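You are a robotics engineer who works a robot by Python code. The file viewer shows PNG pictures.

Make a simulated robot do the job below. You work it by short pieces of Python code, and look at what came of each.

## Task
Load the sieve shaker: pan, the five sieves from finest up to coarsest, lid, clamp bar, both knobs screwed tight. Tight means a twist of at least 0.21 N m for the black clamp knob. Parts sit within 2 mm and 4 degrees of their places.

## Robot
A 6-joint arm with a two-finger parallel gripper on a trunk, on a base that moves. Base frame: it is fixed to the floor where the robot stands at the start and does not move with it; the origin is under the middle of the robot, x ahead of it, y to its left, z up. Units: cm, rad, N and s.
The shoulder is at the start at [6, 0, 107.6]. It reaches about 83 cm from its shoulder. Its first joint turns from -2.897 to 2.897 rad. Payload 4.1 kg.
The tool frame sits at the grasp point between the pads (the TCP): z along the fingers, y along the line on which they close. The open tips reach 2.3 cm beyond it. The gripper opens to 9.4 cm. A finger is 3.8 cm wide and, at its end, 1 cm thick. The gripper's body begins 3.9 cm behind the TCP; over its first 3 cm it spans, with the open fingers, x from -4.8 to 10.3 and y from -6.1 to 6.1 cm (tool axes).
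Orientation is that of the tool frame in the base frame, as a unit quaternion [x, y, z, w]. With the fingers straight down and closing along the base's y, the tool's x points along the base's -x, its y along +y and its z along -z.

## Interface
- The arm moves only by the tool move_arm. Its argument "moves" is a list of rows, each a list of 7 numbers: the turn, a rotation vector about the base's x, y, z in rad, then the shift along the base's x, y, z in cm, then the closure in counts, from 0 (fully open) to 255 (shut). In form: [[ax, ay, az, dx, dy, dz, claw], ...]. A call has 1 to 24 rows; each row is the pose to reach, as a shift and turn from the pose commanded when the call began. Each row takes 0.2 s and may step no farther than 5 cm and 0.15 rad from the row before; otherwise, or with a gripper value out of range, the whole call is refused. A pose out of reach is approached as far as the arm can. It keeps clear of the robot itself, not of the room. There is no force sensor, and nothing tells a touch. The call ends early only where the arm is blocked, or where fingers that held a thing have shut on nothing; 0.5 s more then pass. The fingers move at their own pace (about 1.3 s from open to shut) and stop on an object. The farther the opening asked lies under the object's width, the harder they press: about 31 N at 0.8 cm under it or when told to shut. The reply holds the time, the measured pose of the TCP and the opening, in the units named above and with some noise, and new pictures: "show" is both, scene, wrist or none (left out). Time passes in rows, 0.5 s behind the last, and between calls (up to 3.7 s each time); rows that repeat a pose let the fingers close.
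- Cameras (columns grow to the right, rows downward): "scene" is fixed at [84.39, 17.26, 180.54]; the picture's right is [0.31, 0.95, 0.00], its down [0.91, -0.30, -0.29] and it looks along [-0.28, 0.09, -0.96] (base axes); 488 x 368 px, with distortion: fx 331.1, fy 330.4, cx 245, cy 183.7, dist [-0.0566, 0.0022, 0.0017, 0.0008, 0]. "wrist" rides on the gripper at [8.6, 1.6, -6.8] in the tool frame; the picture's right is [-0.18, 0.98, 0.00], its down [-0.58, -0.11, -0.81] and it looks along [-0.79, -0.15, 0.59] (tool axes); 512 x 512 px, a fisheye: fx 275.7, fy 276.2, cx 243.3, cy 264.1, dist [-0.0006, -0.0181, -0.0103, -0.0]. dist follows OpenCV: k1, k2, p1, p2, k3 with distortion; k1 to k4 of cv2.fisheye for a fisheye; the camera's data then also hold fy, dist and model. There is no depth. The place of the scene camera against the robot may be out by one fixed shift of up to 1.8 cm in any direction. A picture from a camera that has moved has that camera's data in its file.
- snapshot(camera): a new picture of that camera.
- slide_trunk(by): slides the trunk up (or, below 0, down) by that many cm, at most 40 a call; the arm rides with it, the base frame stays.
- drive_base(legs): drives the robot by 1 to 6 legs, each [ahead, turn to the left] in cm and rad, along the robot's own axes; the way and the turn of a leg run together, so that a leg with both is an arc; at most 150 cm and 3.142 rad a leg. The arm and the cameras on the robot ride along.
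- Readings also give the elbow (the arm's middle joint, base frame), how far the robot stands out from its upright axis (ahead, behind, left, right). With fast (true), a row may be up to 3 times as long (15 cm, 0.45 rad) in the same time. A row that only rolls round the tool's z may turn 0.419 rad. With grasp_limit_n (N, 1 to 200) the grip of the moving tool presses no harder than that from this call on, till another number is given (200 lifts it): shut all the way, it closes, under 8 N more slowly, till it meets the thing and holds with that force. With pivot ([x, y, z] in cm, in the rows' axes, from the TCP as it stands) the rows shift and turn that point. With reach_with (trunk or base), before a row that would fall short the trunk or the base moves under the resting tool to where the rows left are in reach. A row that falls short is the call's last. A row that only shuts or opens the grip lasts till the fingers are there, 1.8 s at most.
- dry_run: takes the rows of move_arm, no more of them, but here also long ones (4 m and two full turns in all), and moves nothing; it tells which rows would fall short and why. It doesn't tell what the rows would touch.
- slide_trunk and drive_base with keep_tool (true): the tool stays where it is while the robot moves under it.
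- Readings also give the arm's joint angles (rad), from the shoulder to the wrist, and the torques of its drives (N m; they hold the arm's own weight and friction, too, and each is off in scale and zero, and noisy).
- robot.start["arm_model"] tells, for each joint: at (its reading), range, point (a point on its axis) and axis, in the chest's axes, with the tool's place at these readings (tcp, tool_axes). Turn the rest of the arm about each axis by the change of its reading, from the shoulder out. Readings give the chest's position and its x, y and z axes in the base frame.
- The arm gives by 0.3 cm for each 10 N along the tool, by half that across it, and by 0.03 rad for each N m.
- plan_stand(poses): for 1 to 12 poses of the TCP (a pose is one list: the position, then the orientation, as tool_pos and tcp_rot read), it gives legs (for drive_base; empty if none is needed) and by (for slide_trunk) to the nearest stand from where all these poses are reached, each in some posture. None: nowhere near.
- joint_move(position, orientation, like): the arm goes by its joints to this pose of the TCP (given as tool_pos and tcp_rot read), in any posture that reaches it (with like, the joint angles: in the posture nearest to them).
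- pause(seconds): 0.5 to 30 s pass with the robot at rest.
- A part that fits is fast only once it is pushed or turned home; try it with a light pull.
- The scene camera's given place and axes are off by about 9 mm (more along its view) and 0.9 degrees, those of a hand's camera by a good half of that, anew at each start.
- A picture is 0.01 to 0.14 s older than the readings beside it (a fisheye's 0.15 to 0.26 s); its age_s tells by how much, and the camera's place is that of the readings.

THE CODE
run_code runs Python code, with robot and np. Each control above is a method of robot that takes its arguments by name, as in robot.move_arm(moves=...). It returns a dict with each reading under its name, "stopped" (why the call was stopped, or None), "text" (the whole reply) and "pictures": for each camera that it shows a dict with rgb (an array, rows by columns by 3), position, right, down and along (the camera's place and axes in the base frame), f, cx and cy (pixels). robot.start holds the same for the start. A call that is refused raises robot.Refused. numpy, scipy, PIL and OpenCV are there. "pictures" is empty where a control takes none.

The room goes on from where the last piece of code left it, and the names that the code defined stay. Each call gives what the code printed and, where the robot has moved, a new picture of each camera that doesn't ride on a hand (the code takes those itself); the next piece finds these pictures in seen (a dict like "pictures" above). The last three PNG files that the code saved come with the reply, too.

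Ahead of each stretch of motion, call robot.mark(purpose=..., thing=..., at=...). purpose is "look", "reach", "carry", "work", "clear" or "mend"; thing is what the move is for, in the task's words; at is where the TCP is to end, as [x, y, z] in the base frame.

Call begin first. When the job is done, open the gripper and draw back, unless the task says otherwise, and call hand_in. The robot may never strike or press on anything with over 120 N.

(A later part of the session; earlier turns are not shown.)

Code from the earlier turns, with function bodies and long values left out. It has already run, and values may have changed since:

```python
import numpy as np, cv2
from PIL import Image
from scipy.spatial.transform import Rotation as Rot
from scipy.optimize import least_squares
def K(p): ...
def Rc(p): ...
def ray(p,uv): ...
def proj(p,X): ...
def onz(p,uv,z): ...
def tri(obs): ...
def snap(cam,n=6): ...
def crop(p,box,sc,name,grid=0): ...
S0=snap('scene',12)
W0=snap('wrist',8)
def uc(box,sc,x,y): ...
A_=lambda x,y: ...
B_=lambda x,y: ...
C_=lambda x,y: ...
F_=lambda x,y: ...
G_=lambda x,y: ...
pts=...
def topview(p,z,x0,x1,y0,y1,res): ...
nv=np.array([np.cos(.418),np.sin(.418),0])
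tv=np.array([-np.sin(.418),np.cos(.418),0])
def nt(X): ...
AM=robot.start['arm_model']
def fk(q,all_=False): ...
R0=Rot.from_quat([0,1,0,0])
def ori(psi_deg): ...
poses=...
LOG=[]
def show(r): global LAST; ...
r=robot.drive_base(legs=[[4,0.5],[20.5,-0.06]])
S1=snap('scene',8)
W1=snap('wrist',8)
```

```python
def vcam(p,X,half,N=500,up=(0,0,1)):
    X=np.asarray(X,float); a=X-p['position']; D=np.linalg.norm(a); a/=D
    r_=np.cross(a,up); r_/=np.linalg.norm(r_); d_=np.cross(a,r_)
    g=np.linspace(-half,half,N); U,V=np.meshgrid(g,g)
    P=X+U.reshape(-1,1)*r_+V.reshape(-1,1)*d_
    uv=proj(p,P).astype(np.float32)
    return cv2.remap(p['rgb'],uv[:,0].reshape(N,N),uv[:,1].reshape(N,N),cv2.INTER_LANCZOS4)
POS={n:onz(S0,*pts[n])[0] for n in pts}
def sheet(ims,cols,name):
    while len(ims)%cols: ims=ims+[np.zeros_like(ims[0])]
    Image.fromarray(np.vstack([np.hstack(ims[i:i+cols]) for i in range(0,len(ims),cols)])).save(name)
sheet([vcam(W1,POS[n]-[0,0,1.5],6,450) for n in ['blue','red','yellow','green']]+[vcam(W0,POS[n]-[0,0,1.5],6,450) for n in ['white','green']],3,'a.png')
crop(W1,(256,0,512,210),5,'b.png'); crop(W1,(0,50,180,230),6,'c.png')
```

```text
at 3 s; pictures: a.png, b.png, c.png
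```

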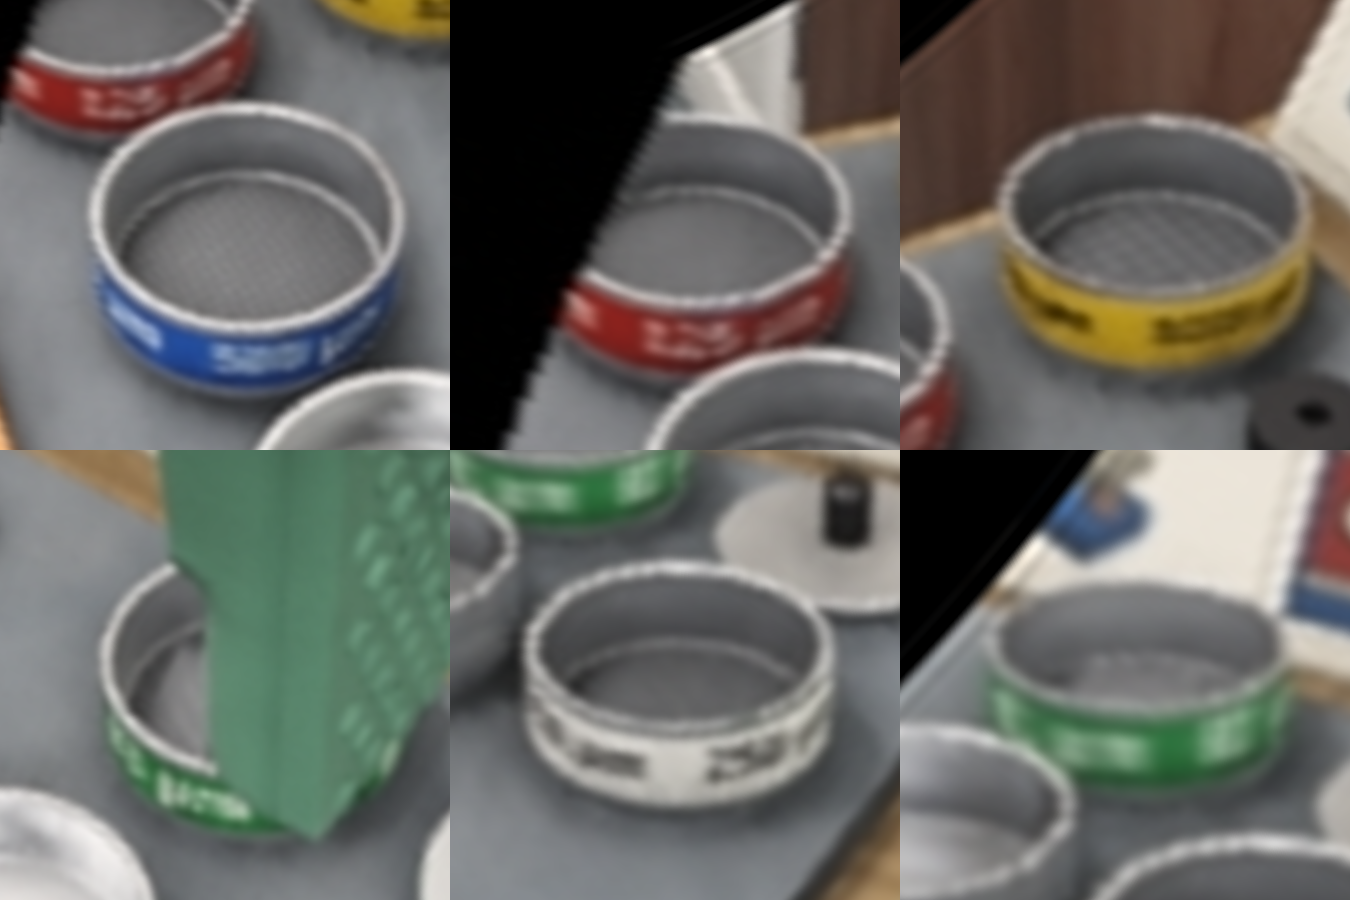

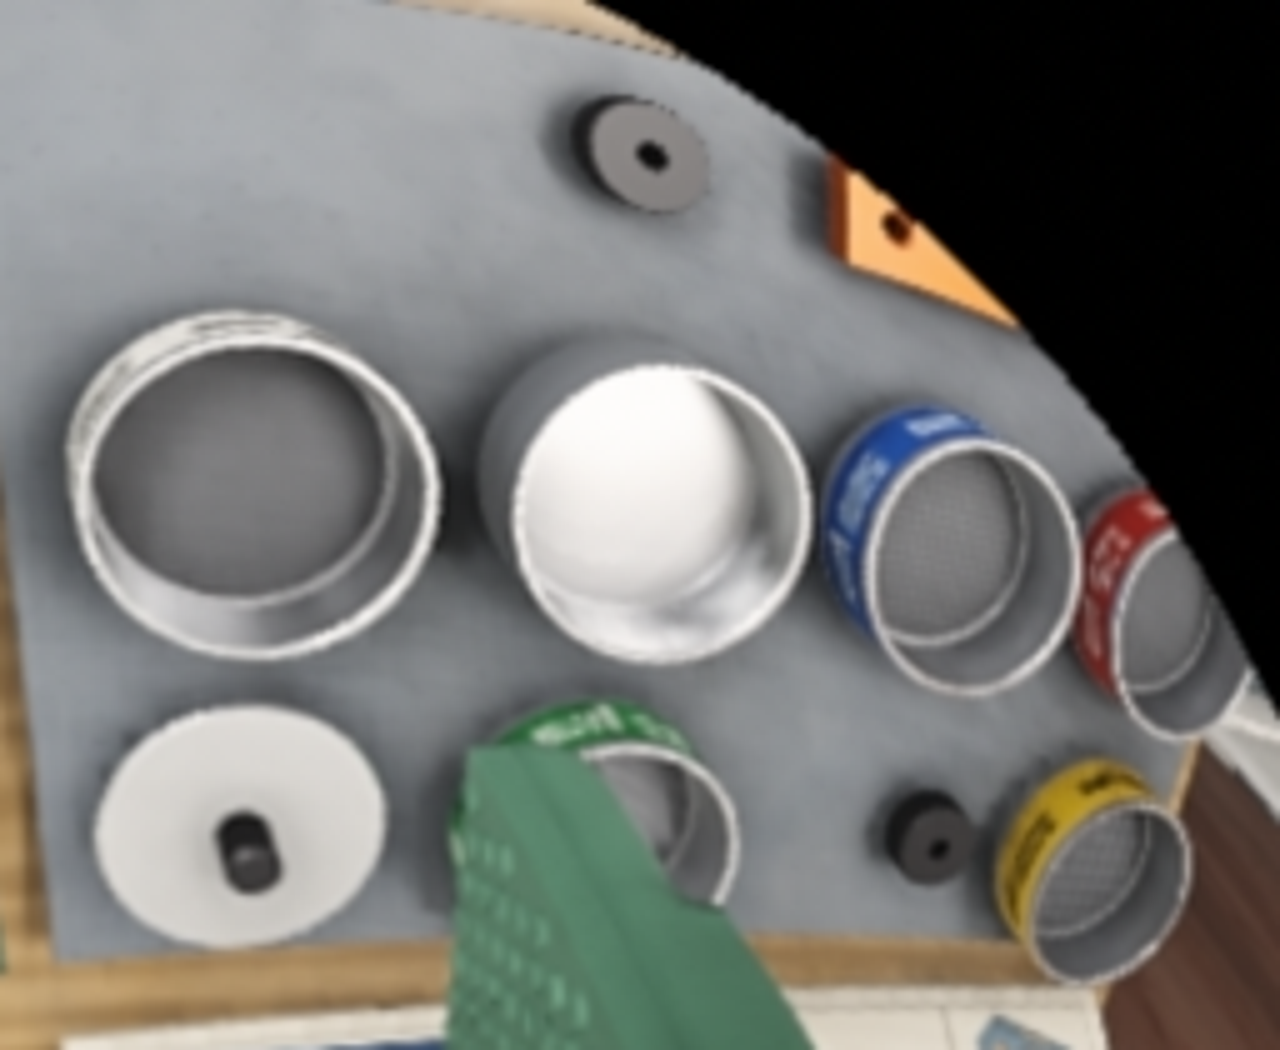

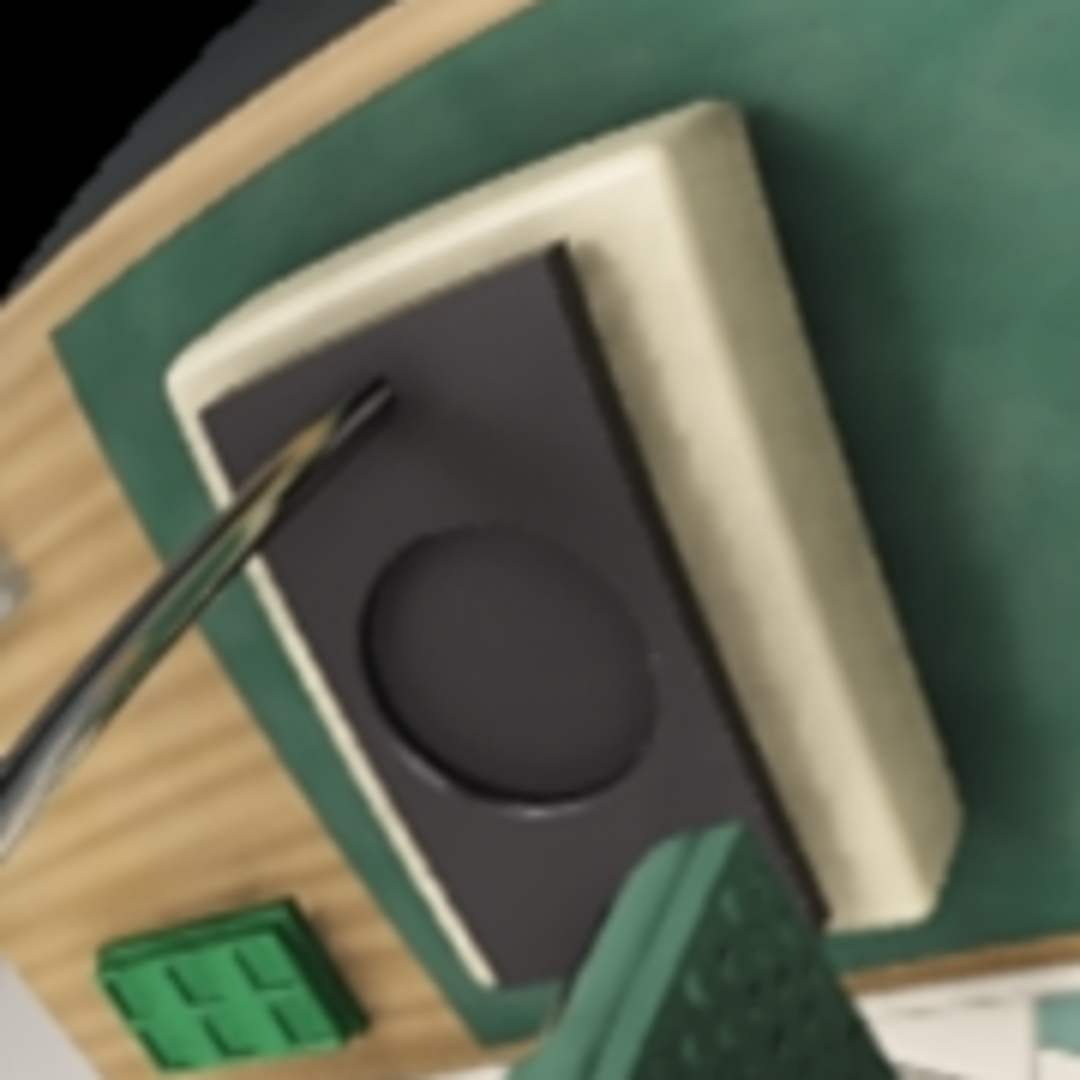

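```python
# nominal camera mount from start data
Rt0=np.array(AM['tool_axes']).T; Rt0=Rot.from_matrix(Rt0).as_matrix()
Pt0=np.array(AM['tcp'])+[0,0,107.68]
MR=Rt0.T@Rc(W0); MP=Rt0.T@(W0['position']-Pt0)
print(MR,MP)
def toolpose(p):
    R=Rc(p)@MR.T; return p['position']-R@MP,R
print(toolpose(W1)[0],Rot.from_matrix(toolpose(W1)[1]).as_quat())
def toolcam(p,d=np.zeros(6)):
    q=dict(p); R=Rot.from_rotvec(d[3:]).as_matrix()@MR
    q['position']=MP+d[:3]; q['right'],q['down'],q['along']=R.T; return q
def draw(p,box,sc,curves=(),points=(),name=None,gain=1.0):
    im=np.array(Image.fromarray(p['rgb']).crop(box).resize(((box[2]-box[0])*sc,(box[3]-box[1])*sc),Image.BICUBIC))
    if gain!=1: im=(255*(im/255.)**(1/gain)).astype(np.uint8)
    for uv,col in list(curves)+list(points):
        for u in np.asarray(uv).reshape(-1,2):
            x=(u[0]-box[0]+.5)*sc-.5; y=(u[1]-box[1]+.5)*sc-.5
            if abs(x)<5000 and abs(y)<5000: cv2.circle(im,(int(round(x*8)),int(round(y*8))),10,col,-1,cv2.LINE_AA,3)
    if name: Image.fromarray(im).save(name)
    return im
tc=toolcam(W1)
cs=[]
for y in (4.7,-4.7):
    cs.append((proj(tc,[[x,y,2.3] for x in np.arange(-2,2.01,.5)]),(255,0,0)))
    for x in (-1.9,1.9): cs.append((proj(tc,[[x,y,z] for z in np.arange(-4,2.01,.5)]),(255,255,0)))
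sheet([draw(W,b,5,cs,gain=1.4) for W in (W0,W1) for b in [(45,170,185,310),(320,140,460,280)]],2,'a.png')
```

```text
[[-0.185 -0.58  -0.793]
 [ 0.983 -0.109 -0.149]
 [-0.    -0.807  0.59 ]] [ 8.63   1.586 -6.85 ]
[ 63.443  22.929 109.247] [-0.214  0.977 -0.001 -0.   ]
at 3 s; pictures: a.png
```

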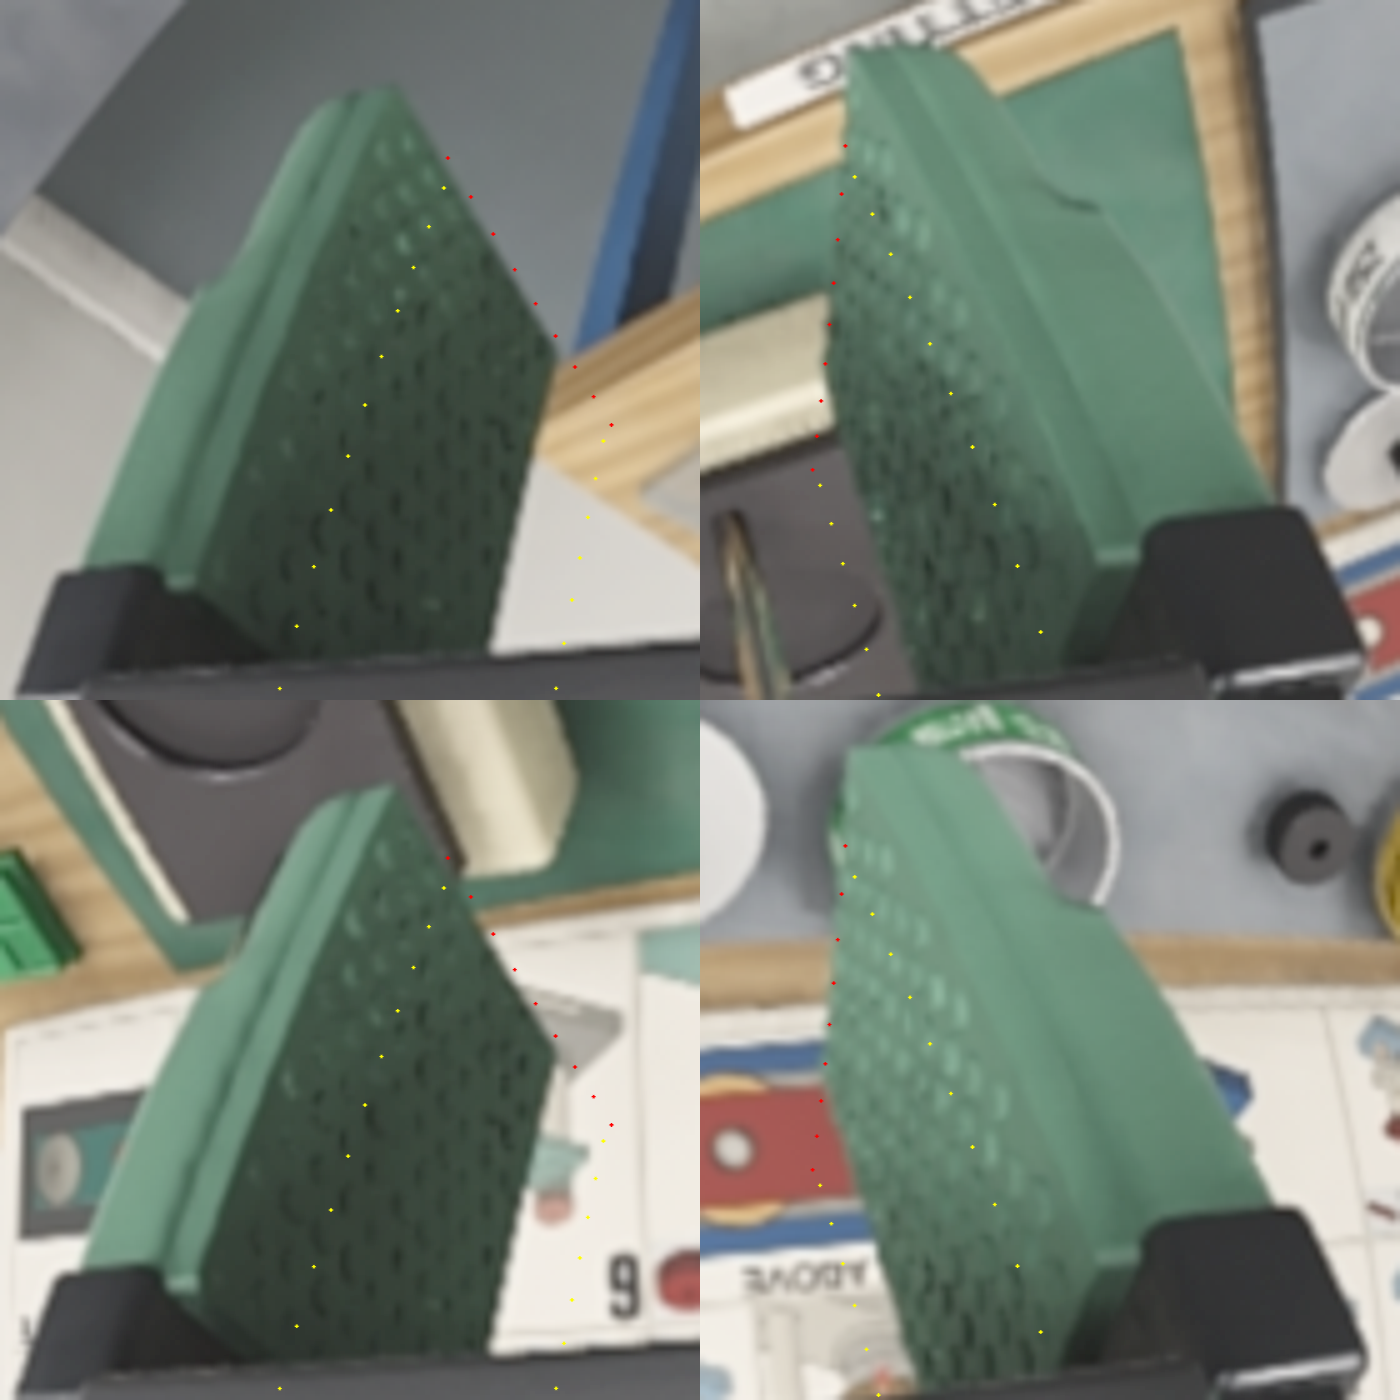

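```python
L_=lambda x,y: uc((45,170),5,x,y); R_=lambda x,y: uc((320,140),5,x-700,y)
FC=[(L_(394,83),1,-1),(L_(557,352),-1,-1),(R_(845,45),1,1),(R_(822,362),-1,1)]
FE=[(L_(195,578),1,-1),(R_(1097,550),1,1),(L_(492,650),-1,-1),(R_(918,680),-1,1)]
for uv,sx,sy in FC+FE:
    d=ray(tc,uv)[0]; t=(sy*4.7-MP[1])/d[1]; print(sx,sy,MP+t*d)
def fres(x,w=1.9):
    c=toolcam(W1,x[:6]); r=[]
    for uv,sx,sy in FC: r+=list(proj(c,[sx*w,sy*4.7,2.3])[0]-uv)
    for (uv,sx,sy),z in zip(FE,[x[6],x[6],x[7],x[8]]): r+=list(proj(c,[sx*w,sy*4.7,z])[0]-uv)
    return np.r_[np.array(r)/.5,x[:3]/.5,x[3:6]/.008]
sol=least_squares(fres,np.r_[np.zeros(6),-3,-3,-3]); print(sol.x,np.degrees(sol.x[3:6])); print(sol.fun)
D_=lambda x,y: uc((256,0),5,x,y); E_=lambda x,y: uc((0,50),6,x,y)
for n,o in [('knob1',[(S0,A_(343,456)),(W0,C_(810,282)),(W1,D_(652,155))]),('lidk',[(S0,A_(487,936)),(W0,C_(510,1000)),(W1,D_(254,868))]),('knob2',[(S0,A_(868,601)),(W1,D_(938,849))]),('barL',[(S0,A_(461,357)),(W1,D_(897,228))]),('plate',[(S0,B_(197,403)),(W0,G_(590,488)),(W1,E_(199,413))])]:
    print(n,tri(o))
print(robot.snapshot(camera='wrist').keys())
for i in range(3):
    w=robot.snapshot(camera='wrist')['pictures']['wrist']; print(toolpose(w)[0],w['along'],w['age_s'])
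```

```text
1 -1 [ 3.015 -4.7    2.168]
-1 -1 [-0.61 -4.7   2.17]
1 1 [2.883 4.7   2.453]
-1 1 [-0.568  4.7    2.388]
1 -1 [ 2.998 -4.7   -2.788]
1 1 [ 2.971  4.7   -2.731]
-1 -1 [-0.678 -4.7   -1.256]
-1 1 [-0.67   4.7   -1.153]
[-1.024 -0.004  0.126 -0.006 -0.016  0.002 -2.721 -1.189 -1.143] [-0.366 -0.933  0.124]
[-1.622 -2.682  1.792  0.025  0.877 -4.03  -1.447  5.898  0.223  1.111 -0.066 -0.896  2.488  0.464 -2.098  0.58  -2.048 -0.008  0.252 -0.799 -2.036
  0.271]
knob1 (array([50.553, 35.858, 85.298]), [array([-0.5,  1.3]), array([ 0. , -0.1]), array([ 3.2, -0.3])])
lidk (array([72.614, 34.187, 86.17 ]), [array([-1. ,  1.1]), array([-0.1,  0.8]), array([ 3.6, -1.2])])
knob2 (array([64.11 , 55.276, 85.272]), [array([-0.6,  1.6]), array([ 2.9, -0.3])])
barL (array([47.726, 42.617, 85.124]), [array([-0.1,  1.4]), array([ 2.4, -0.8])])
plate (array([68.388, -2.119, 88.047]), [array([-0.9, -0.1]), array([-0.6,  2.9]), array([ 3.6, -3. ])])
dict_keys(['stopped', 'text', 'taken', 'pictures'])
[ 63.443  22.929 109.247] [ 0.783  0.195 -0.591] 0.154
[ 63.443  22.929 109.247] [ 0.783  0.195 -0.591] 0.154
[ 63.443  22.929 109.247] [ 0.783  0.195 -0.591] 0.154
at 3 s; pictures: none, as the robot has not moved
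```

```python
CH_R=Rot.from_euler('z',0.4303).as_matrix(); CH_P=np.array([22.3,10.18,107.68])
def fkw(q):
    P,R=fk(q); return CH_P+CH_R@P, Rot.from_matrix(CH_R@R)
def psi_of(R): return np.degrees((R*R0.inv()).as_euler('ZYX'))
print(fkw(AM['at'])[0],psi_of(fkw(AM['at'])[1]))
CMD={'p':fkw(AM['at'])[0],'R':ori(np.degrees(.4303)),'g':0}
def plan(wps,vmax=4.0,wmax=0.13,blend=3.0,nmin=2,ease=True):
    # wps: list of (pos, Rot, grip); rounded corners, eased timing
    P=[CMD['p']]+[np.array(w[0],float) for w in wps]; Rs=[CMD['R']]+[w[1] for w in wps]; G=[CMD['g']]+[w[2] for w in wps]
    rv=[(Rs[i+1]*Rs[i].inv()).as_rotvec() for i in range(len(wps))]
    T=np.array([max(np.linalg.norm(P[i+1]-P[i])/vmax,np.linalg.norm(rv[i])/wmax,1e-3) for i in range(len(wps))]); C=np.r_[0,np.cumsum(T)]
    b=blend/vmax
    def at(s):
        hb=min(b,s,C[-1]-s); ss=s+np.linspace(-hb,hb,21) if hb>1e-9 else np.array([s])
        f=[np.mean(np.clip((ss-C[i])/T[i],0,1)) for i in range(len(T))]
        p=P[0].copy(); R=Rs[0]; g=G[0]
        for i,fi in enumerate(f): p=p+fi*(P[i+1]-P[i]); R=Rot.from_rotvec(fi*rv[i])*R; g=g+fi*(G[i+1]-G[i])
        return p,R,g
    n=nmin
    while True:
        v=np.array([min(1,(i+.7)/2.2,(n-i-.3)/2.2) for i in range(n)]) if ease else np.ones(n)
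        if v.sum()>=C[-1]: break
        n+=1
    s=np.cumsum(v)/v.sum()*C[-1]
    return [at(min(x,C[-1])) for x in s]
def torows(seq): return [[*map(float,(R*CMD['R'].inv()).as_rotvec()),*map(float,p-CMD['p']),int(round(g))] for p,R,g in seq]
HIST=[]
def run(seq,**kw):
    for i in range(0,len(seq),24):
        part=seq[i:i+24]
        r=robot.move_arm(moves=torows(part),**kw)
        CMD['p'],CMD['R'],CMD['g']=part[-1][0].copy(),part[-1][1],int(round(part[-1][2]))
        show(r); f=fkw(r['joint angles'])
        print('  cmd',CMD['p'],psi_of(CMD['R']),'fk',f[0],psi_of(f[1]),'meas',psi_of(Rot.from_quat(r['tcp_rot'])))
        HIST.append((CMD['p'].copy(),CMD['R'],r))
        if r['stopped']: print(r['text']); raise RuntimeError('stopped')
    return r
def go(wps,kw={},**k): return run(plan(wps,**k),**kw)
VIEWS={}
def look(name,n=6):
    w=snap('wrist',n); w['cmd']=(CMD['p'].copy(),CMD['R']); w['read']=LAST; VIEWS[name]=w
    print(name,'cam->tool',toolpose(w)[0],psi_of(Rot.from_matrix(toolpose(w)[1])))
    return w
W1['read']=LAST; W1['cmd']=(CMD['p'].copy(),CMD['R']); VIEWS['W0']=W0; VIEWS['W1']=W1
robot.mark(purpose='reach',thing='pan',at=[59.0,39.9,86.5])
go([((58,39.5,101),ori(0),0)])
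W2=look('W2'); S2=snap('scene',6)
crop(W2,(0,0,512,512),2,'a.png')
sheet([vcam(W2,POS[n]-[0,0,1.5],6,450) for n in ['blue','red','yellow','green','white','pan']],3,'b.png')
```

```text
[ 63.352  22.982 109.1  ] [24.637 -0.    -0.011]
t 4.9 stopped None pos [57.93, 39.49, 100.75] rot [0.001, 1.0, -0.002, 0.001] open 9.4
  q [-0.298, 0.269, 0.0, 1.976, -0.005, 0.897, 0.735] tau [-0.14, -12.09, -0.21, -5.95, -0.06, -0.02, -0.03] chest [22.44, 10.19, 107.64] base [22.33, 10.17, 0.43]
  cmd [ 58.   39.5 101. ] [0. 0. 0.] fk [ 57.927  39.487 100.914] [-0.206 -0.127 -0.188] meas [-0.114 -0.115 -0.229]
W2 cam->tool [ 58.043  39.515 100.923] [-0.106 -0.132 -0.11 ]
at 5 s; pictures: scene, a.png, b.png
```

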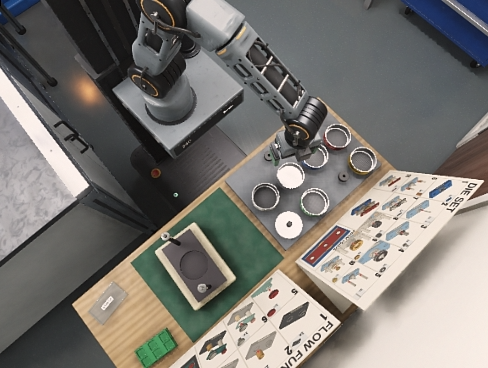

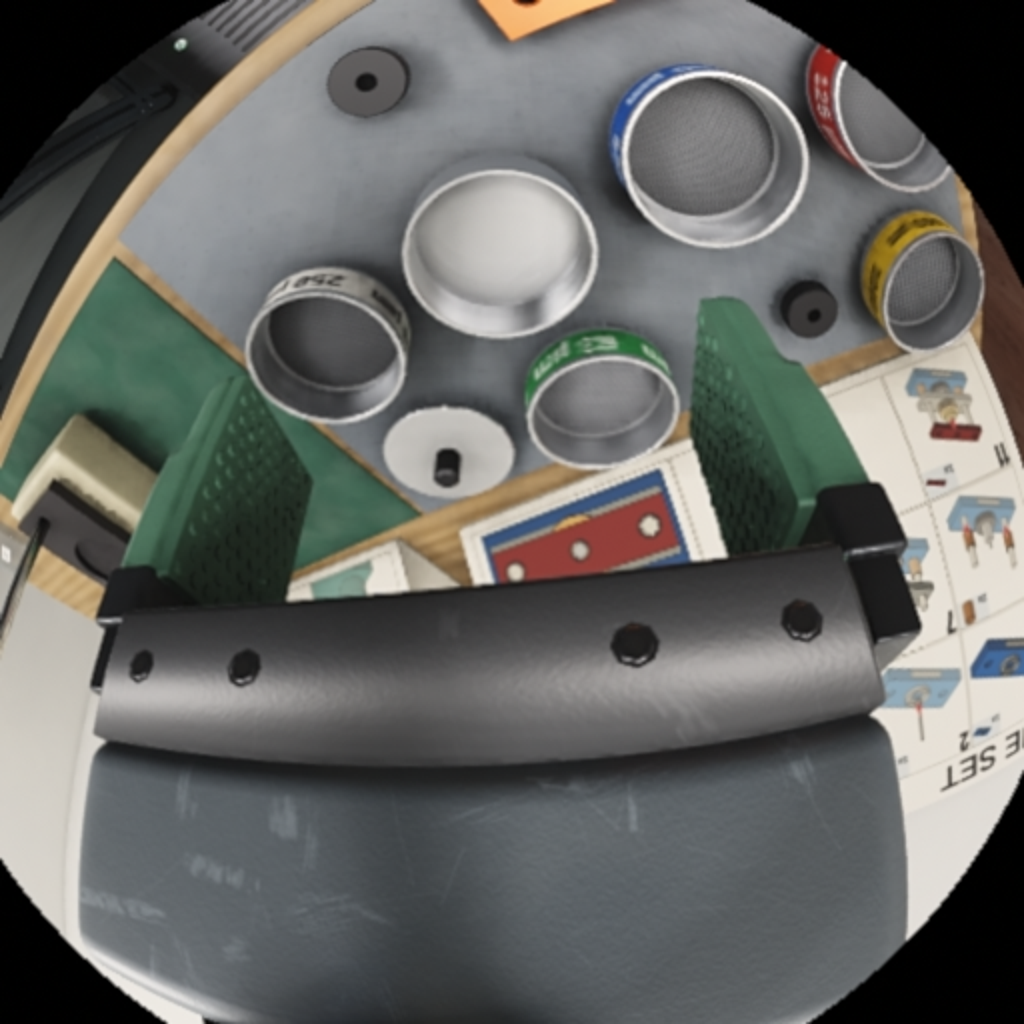

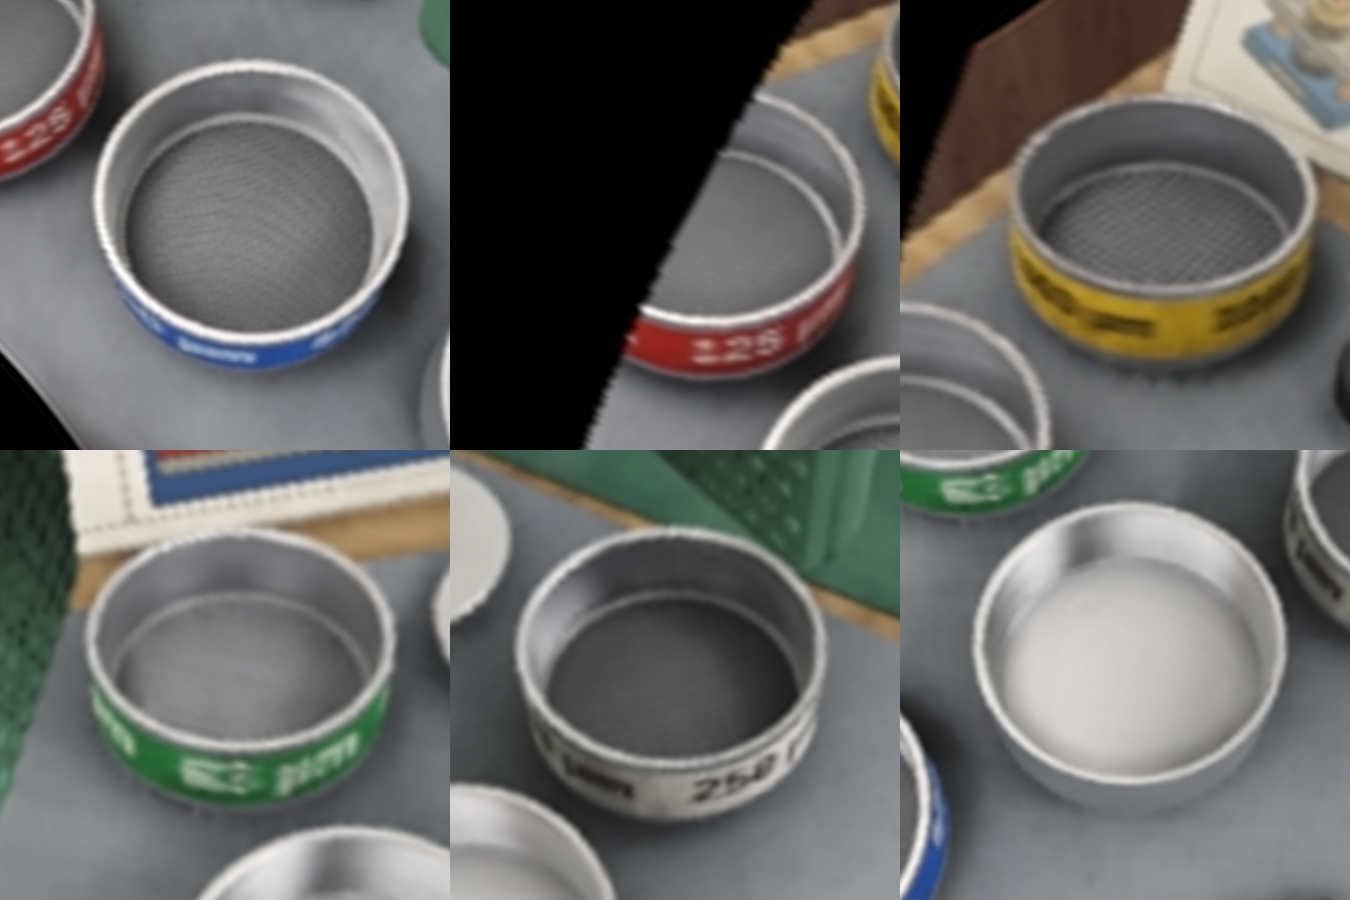

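```python
from scipy.ndimage import map_coordinates, gaussian_filter
def tpose(w):
    if 'tp' not in w:
        if 'read' in w: w['tp']=fkw(w['read']['joint angles'])
        else: w['tp']=(Pt0,Rot.from_matrix(Rt0))
    return w['tp']
PAR={'mount':np.zeros(6),'scene':np.zeros(6)}
VIEWS['S0']=S0
def cam(name,P=None):
    P=PAR if P is None else P
    w=VIEWS[name]; q=dict(w)
    if w['model']!='fisheye':
        d=P['scene']; R=Rot.from_rotvec(d[3:]).as_matrix()@Rc(w); q['position']=w['position']+d[:3]
    else:
        tp,tR=tpose(w); d=P['mount']; e=P.get('v_'+name,np.zeros(6))
        Rt=(Rot.from_rotvec(e[3:])*tR).as_matrix()
        R=Rt@Rot.from_rotvec(d[3:]).as_matrix()@MR; q['position']=tp+e[:3]+Rt@(MP+d[:3])
    q['right'],q['down'],q['along']=R.T; return q
def circ(c,r,th): th=np.asarray(th); return np.asarray(c)+r*np.stack([np.cos(th),np.sin(th),0*th],1)
GM=np.zeros((512,512),np.uint8); cv2.circle(GM,(243,264),282,1,-1)
FOV=GM.copy()
cv2.fillPoly(GM,[(np.array([[80,1024],[80,690],[95,565],[120,555],[160,455],[215,372],[250,366],[320,482],[296,594],[716,545],[684,402],[692,292],[745,292],[805,358],[878,478],[895,480],[928,640],[895,700],[920,1024]])/2).astype(np.int32)],0)
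GM[:3]=0;GM[:,:3]=0;GM[:,-3:]=0
def trace(c,fn,th,mode,rng=3.,mask=None,ch=None,minv=3.,sig=.6):
    img=c['img'].mean(2) if ch is None else c['img']@np.array(ch,float)
    img=gaussian_filter(img,sig)
    uv=proj(c,fn(th)); t=proj(c,fn(th+1e-3))-uv; t/=np.linalg.norm(t,axis=1)[:,None]; n=np.c_[t[:,1],-t[:,0]]
    out=[]; s=np.arange(-rng,rng+.001,.1)
    for i in range(len(th)):
        u=uv[i]
        if not(2<u[0]<img.shape[1]-3 and 2<u[1]<img.shape[0]-3): continue
        if mask is not None and not mask[int(u[1]),int(u[0])]: continue
        f=lambda o: map_coordinates(img,[u[1]+(s+o)*n[i,1],u[0]+(s+o)*n[i,0]],order=3,prefilter=False,mode='nearest')
        if mode=='ridge': v=f(0)-.5*(f(2)+f(-2))
        elif mode=='dark': v=-f(0)+.5*(f(2)+f(-2))
        elif mode=='abs': v=np.abs(f(.5)-f(-.5))
        else: v=(f(.5)-f(-.5))*mode
        j=np.argmax(v)
        if 0<j<len(s)-1 and v[j]>minv: out.append([th[i],*(u+s[j]*n[i]),*n[i]])
    return np.array(out).reshape(-1,5)
def blob(p,uv,r,dark=True):
    img=p['img'].mean(2); uv=np.array(uv,float)
    g=np.arange(-r,r+.01,.25); X,Y=np.meshgrid(g,g); m=X**2+Y**2<=r*r
    for _ in range(4):
        v=map_coordinates(img,[uv[1]+Y,uv[0]+X],order=1); v=v if dark else -v
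        ring=np.percentile(v[m&(X**2+Y**2>(r*.8)**2)],25); lo=v[m].min()
        w=np.clip((ring-v)/(ring-lo)-.25,0,.5)*m; uv=uv+[(w*X).sum()/w.sum(),(w*Y).sum()/w.sum()]
    return uv
PO=[]  # point obs: name, view, uv, sigma
def addp(n,v,uv,s=.5): PO.append((n,v,np.array(uv,float),s))
addp('knob1','S0',blob(S0,A_(343,456),3),.3); addp('knob1','W0',blob(W0,C_(810,282),3),.5); addp('knob1','W1',blob(W1,D_(652,155),6),.3); addp('knob1','W2',blob(W2,G_(367,82),9),.3)
addp('knob2','S0',blob(S0,A_(868,601),3),.3); addp('knob2','W1',blob(W1,D_(938,849),4),.3); addp('knob2','W2',blob(W2,G_(814,315),6),.3)
addp('barL','S0',blob(S0,A_(461,357),3.5),.3); addp('barL','W1',D_(897,228),.6)
addp('lidk','S0',A_(487,936),.7); addp('lidk','W0',C_(510,1000),.8); addp('lidk','W1',D_(254,868),.8); addp('lidk','W2',G_(447,477),.8)
addp('mat1','S0',F_(660,562),.7); addp('mat1','W0',C_(122,285),.7); addp('mat1','W1',G_(441,13),.7); addp('mat1','W2',G_(114,256),.7)
addp('mat2','S0',F_(392,790),.7); addp('mat2','W0',G_(459,454),.7); addp('mat2','W1',E_(49,333),.7)
addp('mat3','S0',F_(852,773),.7); addp('mat3','W1',G_(513,387),.7); addp('mat3','W2',G_(420,514),.8)
addp('pl1','S0',B_(197,403),.6); addp('pl1','W0',uc((265,185),9,272,553),.7); addp('pl1','W1',E_(199,413),.6)
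addp('pl2','S0',B_(446,214),.6); addp('pl2','W1',E_(547,250),.8)
for n in set(o[0] for o in PO): PAR['p_'+n]=tri([(cam(o[1]),o[2]) for o in PO if o[0]==n])[0]
SV=['pan','green','red','white','blue','yellow']
for n in SV: PAR['c_'+n]=POS[n].copy()
PAR['r_rim']=np.array([3.85])
CO={} # (center,radius,view)->(arr,sigma)
def resid(P,det=False):
    r={}; C={}
    def cc(v):
        if v not in C: C[v]=cam(v,P)
        return C[v]
    for n,v,uv,s in PO: r[('p',n,v)]=(proj(cc(v),P['p_'+n])[0]-uv)/s
    for (n,rn,v),(a,s) in CO.items():
        if len(a): r[('c',n,rn,v)]=((proj(cc(v),circ(P['c_'+n],P[rn][0],a[:,0]))-a[:,1:3])*a[:,3:5]).sum(1)/s
    r['mount']=P['mount']/[.5,.5,.5,.008,.008,.008]; r['scene']=P['scene']/[1,1,1.2,.012,.012,.012]
    for k in P:
        if k.startswith('v_'): r[k]=P[k]/([.12,.12,.06,.001,.001,.002] if k=='v_W0' else [.03,.03,.03,.001,.001,.001])
    for f in EXTRA: r.update(f(P,cc))
    return r if det else np.concatenate([np.ravel(x) for x in r.values()])
EXTRA=[]
def solve(keys=None,verbose=True):
    global SD
    keys=list(PAR) if keys is None else keys; ix=np.r_[0,np.cumsum([len(PAR[k]) for k in keys])]
    un=lambda x:{**PAR,**{k:x[ix[i]:ix[i+1]] for i,k in enumerate(keys)}}
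    s=least_squares(lambda x:resid(un(x)),np.concatenate([PAR[k] for k in keys]),loss='soft_l1',f_scale=1.5,x_scale='jac',max_nfev=15)
    PAR.update(un(s.x)); sd=np.sqrt(np.diag(np.linalg.pinv(s.jac.T@s.jac))); SD={k:sd[ix[i]:ix[i+1]] for i,k in enumerate(keys)}
    if verbose:
        print('rms',np.sqrt(np.mean(s.fun**2)))
        for k in keys: print(k,PAR[k],'+-',SD[k])
for v in ['W0','W1','W2']: PAR['v_'+v]=np.zeros(6)
solve([k for k in PAR if k[:2] not in('c_','r_')])
print(np.degrees(PAR['mount'][3:]),np.degrees(PAR['scene'][3:]))
for k,v in resid(PAR,True).items(): print(k,v)
```

```text
rms 0.3993242896756965
mount [-0.672 -0.216 -0.056 -0.    -0.005  0.002] +- [0.248 0.228 0.468 0.004 0.005 0.003]
scene [ 0.199 -0.181 -0.335 -0.005 -0.007 -0.013] +- [0.734 0.704 0.568 0.007 0.008 0.005]
p_barL [49.036 42.263 85.651] +- [0.26  0.287 0.616]
p_mat2 [ 69.039 -13.207  82.13 ] +- [0.337 0.28  0.55 ]
p_mat3 [81.841 29.521 82.355] +- [0.233 0.192 0.548]
p_knob1 [51.635 35.875 85.199] +- [0.216 0.189 0.492]
p_pl2 [66.085  6.666 88.115] +- [0.267 0.257 0.58 ]
p_knob2 [65.229 54.856 85.527] +- [0.189 0.197 0.515]
p_pl1 [69.221 -2.327 88.232] +- [0.283 0.238 0.515]
p_lidk [73.564 33.912 86.389] +- [0.204 0.182 0.511]
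p_mat1 [55.524 18.42  82.007] +- [0.237 0.207 0.496]
v_W0 [ 0.002 -0.04  -0.003 -0.    -0.    -0.   ] +- [0.113 0.119 0.058 0.001 0.001 0.002]
v_W1 [ 0.001  0.005 -0.     0.     0.    -0.   ] +- [0.03  0.03  0.029 0.001 0.001 0.001]
v_W2 [-0.001 -0.002  0.001 -0.     0.     0.001] +- [0.03  0.03  0.029 0.001 0.001 0.001]
[-0.025 -0.296  0.112] [-0.292 -0.419 -0.722]
('p', 'knob1', 'S0') [0.84  0.701]
('p', 'knob1', 'W0') [-0.435 -0.309]
('p', 'knob1', 'W1') [0.259 0.325]
('p', 'knob1', 'W2') [-0.386 -0.202]
('p', 'knob2', 'S0') [-0.108 -0.535]
('p', 'knob2', 'W1') [-0.443  0.265]
('p', 'knob2', 'W2') [ 0.097 -0.101]
('p', 'barL', 'S0') [-0.004  0.143]
('p', 'barL', 'W1') [ 0.134 -0.102]
('p', 'lidk', 'S0') [-0.069 -0.126]
('p', 'lidk', 'W0') [-0.089  0.934]
('p', 'lidk', 'W1') [-0.114 -0.315]
('p', 'lidk', 'W2') [ 0.22 -0.2 ]
('p', 'mat1', 'S0') [-0.376 -0.113]
('p', 'mat1', 'W0') [ 0.043 -0.314]
('p', 'mat1', 'W1') [ 0.067 -0.977]
('p', 'mat1', 'W2') [0.792 1.047]
('p', 'mat2', 'S0') [-0.061 -0.306]
('p', 'mat2', 'W0') [ 0.001 -0.393]
('p', 'mat2', 'W1') [0.003 0.525]
('p', 'mat3', 'S0') [-0.362 -0.284]
('p', 'mat3', 'W1') [-0.269 -0.071]
('p', 'mat3', 'W2') [0.508 0.135]
('p', 'pl1', 'S0') [-0.625  0.204]
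('p', 'pl1', 'W0') [0.085 0.596]
('p', 'pl1', 'W1') [ 0.366 -0.367]
('p', 'pl2', 'S0') [0.117 0.038]
('p', 'pl2', 'W1') [-0.063 -0.041]
mount [-1.343 -0.433 -0.112 -0.055 -0.646  0.244]
scene [ 0.199 -0.181 -0.279 -0.425 -0.609 -1.05 ]
v_W0 [ 0.021 -0.332 -0.051 -0.123 -0.071 -0.106]
v_W1 [ 0.036  0.166 -0.011  0.179  0.083 -0.488]
v_W2 [-0.047 -0.079  0.044 -0.062  0.012  0.519]
at 5 s; pictures: none, as the robot has not moved
```

```python
PAR['fing']=np.array([1.85,-2.75,-1.2,-1.2,4.7,2.3])
def fingres(P,cc):
    c=toolcam(W1,P['mount']); w,z1,z2,z3,hy,zt=P['fing']; r=[]
    for uv,sx,sy in FC: r+=list(proj(c,[sx*w,sy*hy,zt])[0]-uv)
    for (uv,sx,sy),z in zip(FE,[z1,z1,z2,z3]): r+=list(proj(c,[sx*w,sy*hy,z])[0]-uv)
    return {'fing':np.r_[np.array(r)/.7,(w-1.9)/.08,(hy-4.7)/.04,(zt-2.3)/.05]}
EXTRA[:]=[fingres]
solve([k for k in PAR if k[:2] not in('c_','r_')],False)
for n in SV: PAR['c_'+n]=onz(cam('S0'),pts[n][0],86.5)[0]
PAR['r_rim']=np.array([3.9])
TH=np.linspace(0,2*np.pi,36,endpoint=False)
def rimobs(n,v,rng=3,s=.5,mask='auto',th=TH):
    c=cam(v); m=(GM if c['model']=='fisheye' else None) if isinstance(mask,str) else mask
    CO[(n,'r_rim',v)]=(trace(c,lambda t:circ(PAR['c_'+n],PAR['r_rim'][0],t),th,'ridge',rng,m,minv=8),s)
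for it in range(3):
    for n in SV:
        for v in ['S0','W1','W2']+(['W0'] if n in('white','pan','green') else []): rimobs(n,v,[3,2,1.5][it] if v!='S0' else 1.5,.8 if v=='S0' else .5)
    solve(None,it==2)
print(np.degrees(PAR['mount'][3:]),np.degrees(PAR['scene'][3:]))
for k,v in resid(PAR,True).items(): print(k,len(v),np.round(np.sqrt(np.mean(v**2)),2),np.round(np.mean(v),2),end='; ')
print(resid(PAR,True)['fing'])
c=cam('W2'); draw(c,(110,10,500,250),4,[(proj(c,circ(PAR['c_'+n],PAR['r_rim'][0],TH)),(255,0,0)) for n in SV],name='a.png');
```

```text
rms 0.5561013233422126
mount [-1.073  0.075 -0.016 -0.001 -0.005  0.005] +- [0.085 0.034 0.115 0.002 0.002 0.002]
scene [-0.118 -0.049 -0.407 -0.004 -0.013 -0.018] +- [0.606 0.459 0.346 0.005 0.006 0.003]
p_barL [49.476 42.634 85.717] +- [0.147 0.171 0.304]
p_mat2 [ 69.094 -12.715  82.231] +- [0.225 0.175 0.247]
p_mat3 [82.157 29.807 82.321] +- [0.183 0.106 0.224]
p_knob1 [52.003 36.235 85.303] +- [0.097 0.048 0.123]
p_pl2 [66.251  7.032 88.066] +- [0.162 0.166 0.319]
p_knob2 [65.663 55.198 85.49 ] +- [0.11  0.101 0.157]
p_pl1 [69.311 -1.903 88.285] +- [0.167 0.124 0.183]
p_lidk [73.881 34.219 86.389] +- [0.14  0.086 0.176]
p_mat1 [55.822 18.849 82.05 ] +- [0.123 0.079 0.161]
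c_pan [60.529 39.734 86.875] +- [0.087 0.043 0.114]
c_green [70.261 43.48  86.934] +- [0.089 0.056 0.121]
c_red [53.331 58.211 87.007] +- [0.105 0.101 0.147]
c_white [64.045 30.508 86.827] +- [0.088 0.041 0.113]
c_blue [56.95  49.007 86.889] +- [0.093 0.058 0.121]
c_yellow [63.065 62.376 86.948] +- [0.107 0.103 0.14 ]
r_rim [3.873] +- [0.011]
v_W0 [-0.021  0.195 -0.042 -0.001  0.001  0.   ] +- [0.094 0.127 0.06  0.001 0.001 0.002]
v_W1 [ 0.02  -0.023 -0.008 -0.    -0.001 -0.003] +- [0.031 0.034 0.027 0.001 0.001 0.002]
v_W2 [-0.019  0.013  0.019  0.001 -0.     0.003] +- [0.031 0.031 0.03  0.001 0.001 0.002]
fing [ 1.836 -2.76  -1.25  -1.19   4.748  2.299] +- [0.028 0.081 0.079 0.079 0.051 0.05 ]
[-0.076 -0.277  0.298] [-0.228 -0.734 -1.056]
('p', 'knob1', 'S0') 2 0.43 0.35; ('p', 'knob1', 'W0') 2 0.1 0.08; ('p', 'knob1', 'W1') 2 0.23 0.03; ('p', 'knob1', 'W2') 2 0.2 -0.2; ('p', 'knob2', 'S0') 2 0.55 -0.29; ('p', 'knob2', 'W1') 2 0.34 -0.28; ('p', 'knob2', 'W2') 2 0.09 0.09; ('p', 'barL', 'S0') 2 0.09 -0.06; ('p', 'barL', 'W1') 2 0.11 -0.01; ('p', 'lidk', 'S0') 2 0.12 -0.04; ('p', 'lidk', 'W0') 2 0.69 0.45; ('p', 'lidk', 'W1') 2 0.15 -0.15; ('p', 'lidk', 'W2') 2 0.25 -0.12; ('p', 'mat1', 'S0') 2 0.25 -0.25; ('p', 'mat1', 'W0') 2 0.41 -0.07; ('p', 'mat1', 'W1') 2 0.32 -0.3; ('p', 'mat1', 'W2') 2 0.63 0.63; ('p', 'mat2', 'S0') 2 0.46 -0.19; ('p', 'mat2', 'W0') 2 0.46 -0.4; ('p', 'mat2', 'W1') 2 0.69 0.48; ('p', 'mat3', 'S0') 2 0.21 -0.21; ('p', 'mat3', 'W1') 2 0.17 -0.04; ('p', 'mat3', 'W2') 2 0.17 0.08; ('p', 'pl1', 'S0') 2 0.25 -0.21; ('p', 'pl1', 'W0') 2 0.2 0.12; ('p', 'pl1', 'W1') 2 0.2 0.09; ('p', 'pl2', 'S0') 2 0.14 0.13; ('p', 'pl2', 'W1') 2 0.09 -0.08; ('c', 'pan', 'r_rim', 'S0') 36 0.5 -0.36; ('c', 'pan', 'r_rim', 'W1') 36 0.55 -0.33; ('c', 'pan', 'r_rim', 'W2') 36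 0.36 0.22; ('c', 'pan', 'r_rim', 'W0') 23 0.8 -0.5; ('c', 'green', 'r_rim', 'S0') 34 0.55 -0.09; ('c', 'green', 'r_rim', 'W1') 11 0.25 -0.15; ('c', 'green', 'r_rim', 'W2') 36 0.33 -0.09; ('c', 'green', 'r_rim', 'W0') 35 1.12 0.94; ('c', 'red', 'r_rim', 'S0') 36 0.44 -0.17; ('c', 'red', 'r_rim', 'W1') 15 0.33 0.1; ('c', 'red', 'r_rim', 'W2') 13 0.23 0.03; ('c', 'white', 'r_rim', 'S0') 32 0.48 0.05; ('c', 'white', 'r_rim', 'W1') 36 0.33 0.16; ('c', 'white', 'r_rim', 'W2') 33 0.31 0.01; ('c', 'white', 'r_rim', 'W0') 25 0.66 0.17; ('c', 'blue', 'r_rim', 'S0') 34 0.4 -0.06; ('c', 'blue', 'r_rim', 'W1') 36 0.27 0.01; ('c', 'blue', 'r_rim', 'W2') 36 0.39 -0.07; ('c', 'yellow', 'r_rim', 'S0') 36 0.42 0.0; ('c', 'yellow', 'r_rim', 'W1') 26 0.72 0.21; ('c', 'yellow', 'r_rim', 'W2') 35 0.39 -0.2; mount 6 0.95 -0.36; scene 6 0.79 -0.57; v_W0 6 0.85 0.18; v_W1 6 1.37 -0.75; v_W2 6 1.33 0.65; fing 19 0.94 0.14; [ 0.159 -0.284  0.457 -0.959  0.907 -0.693  0.111  3.322  0.322  0.32  -0.8    0.096 -0.536 -0.102 -0.072  0.02  -0.805  1.201 -0.014]
at 5 s; pictures: a.png
```

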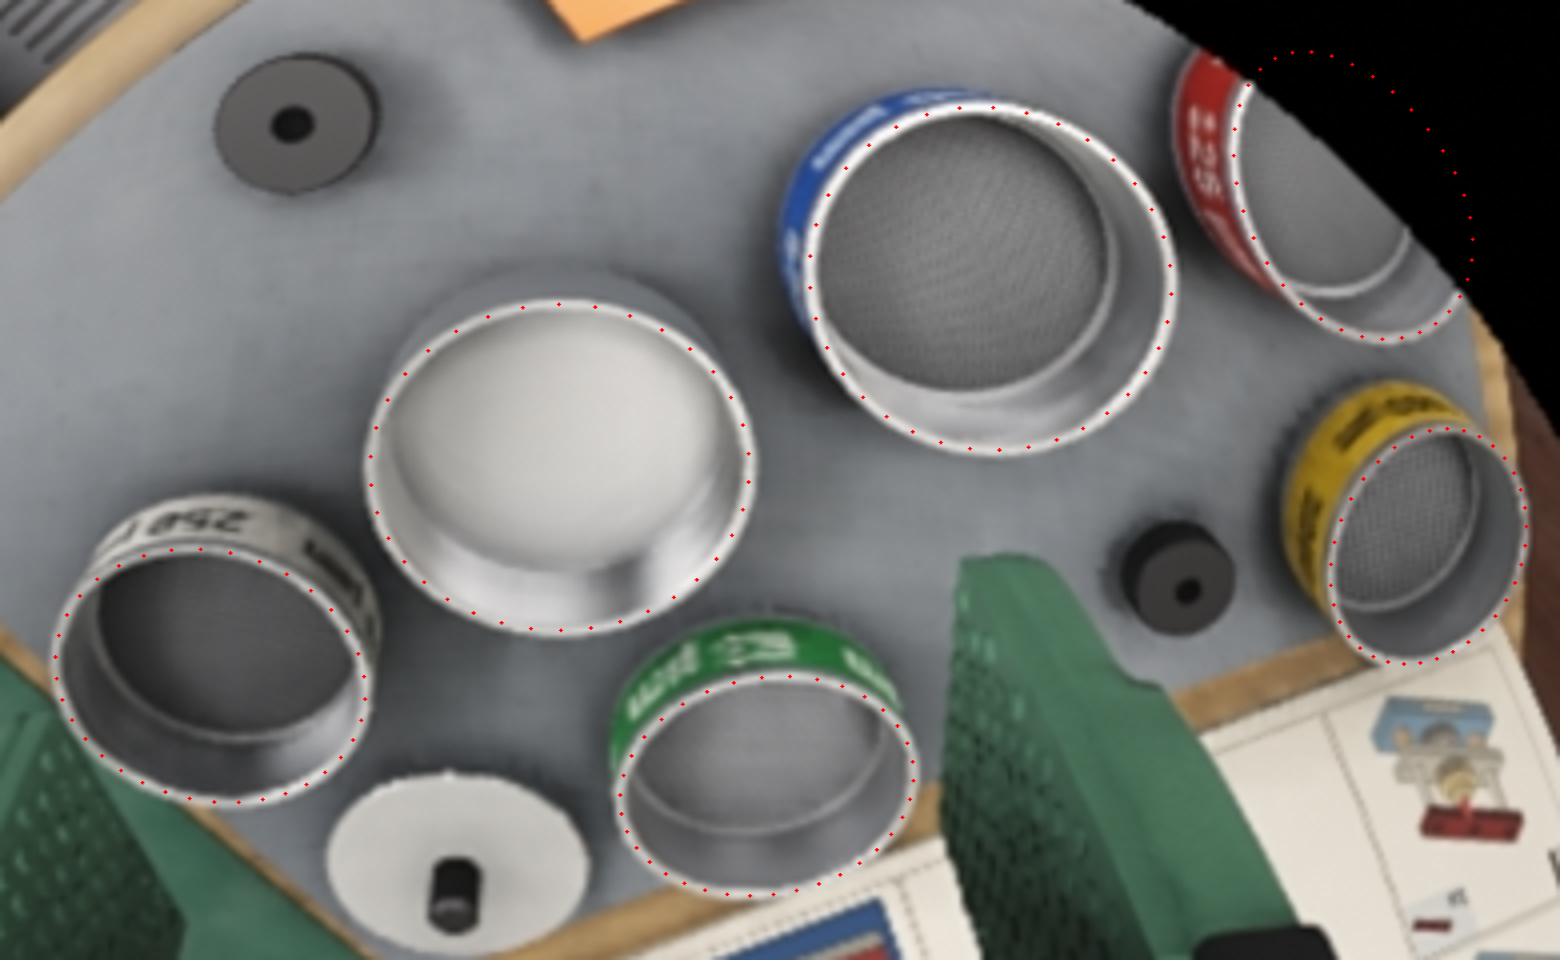

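```python
VIEWS['S1']=S1; VIEWS['S2']=S2
def boxpts(x0,x1,y0,y1,z0,z1,st=.4):
    o=[]
    for y in(y0,y1):
        for z in (z0,z1): o+=[[x,y,z] for x in np.arange(x0,x1,st)]
        for x in (x0,x1): o+=[[x,y,z] for z in np.arange(z0,z1,st)]
    for x in(x0,x1):
        for z in (z0,z1): o+=[[x,y,z] for y in np.arange(y0,y1,st)]
    return np.array(o)
GB=[((-2.6,2.6,-5.2,5.2,-9.8,-6),(255,0,0)),((-4.8,-2.6,-1.5,1.5,-9.8,-6),(255,255,0)),((-1.85,1.85,4.7,5.7,-2.7,2.3),(0,255,255)),((-1.85,1.85,-5.7,-4.7,-2.7,2.3),(0,255,255)),((7.3,10.3,0,3.2,-9.5,-5.5),(255,0,255))]
ims=[]
for s_,w in (('S0',W0),('S1',W1),('S2',W2)):
    c=cam(s_); tp,tR=tpose(w); u=proj(c,tp+tR.apply([2,0,-6]))[0].astype(int); b=(u[0]-50,u[1]-50,u[0]+50,u[1]+50)
    ims+=[draw(c,b,6,gain=1.5),draw(c,b,6,[(proj(c,tp+tR.apply(boxpts(*bb))),col) for bb,col in GB],gain=1.5)]
sheet(ims[0::2]+ims[1::2],3,'a.png')
c=toolcam(W2,PAR['mount']); draw(c,(0,0,512,512),2,[(proj(c,boxpts(*bb,st=.2)),col) for bb,col in GB[:4]],name='b.png');
cS=cam('S0')
for n,o in [('rod1 base',[('S0',B_(350,348)),('W0',uc((265,185),9,545,522)),('W1',E_(384,392))])]: print(n,tri([(cam(v),u) for v,u in o]))
for n,u in [('seat',B_(487,540)),('rod1',B_(350,348)),('rod2',B_(625,735)),('pl1',B_(197,403)),('pl2',B_(446,214)),('pl3',B_(784,679)),('pl4',B_(529,877))]: print(n,onz(cS,u,88.25))
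for z in [102,103,104,105,106,107]: print(z,onz(cS,B_(228,281),z),onz(cS,B_(558,748),z))
```

```text
rod1 base (array([69.258,  3.063, 88.206]), [array([0.1, 0. ]), array([ 0.2, -0.5]), array([-0.5,  0.5])])
seat [[76.131  5.352 88.25 ]]
rod1 [[69.257  3.05  88.25 ]]
rod2 [[82.877  7.566 88.25 ]]
pl1 [[69.333 -1.857 88.25 ]]
pl2 [[66.267  7.025 88.25 ]]
pl3 [[82.892 12.526 88.25 ]]
pl4 [[85.789  3.678 88.25 ]]
102 [[ 68.779   2.616 102.   ]] [[ 82.838   7.317 102.   ]]
103 [[ 68.977   2.803 103.   ]] [[ 82.856   7.443 103.   ]]
104 [[ 69.175   2.989 104.   ]] [[ 82.874   7.57  104.   ]]
105 [[ 69.374   3.176 105.   ]] [[ 82.893   7.697 105.   ]]
106 [[ 69.572   3.363 106.   ]] [[ 82.911   7.823 106.   ]]
107 [[ 69.77   3.55 107.  ]] [[ 82.929   7.95  107.   ]]
at 5 s; pictures: a.png, b.png
```

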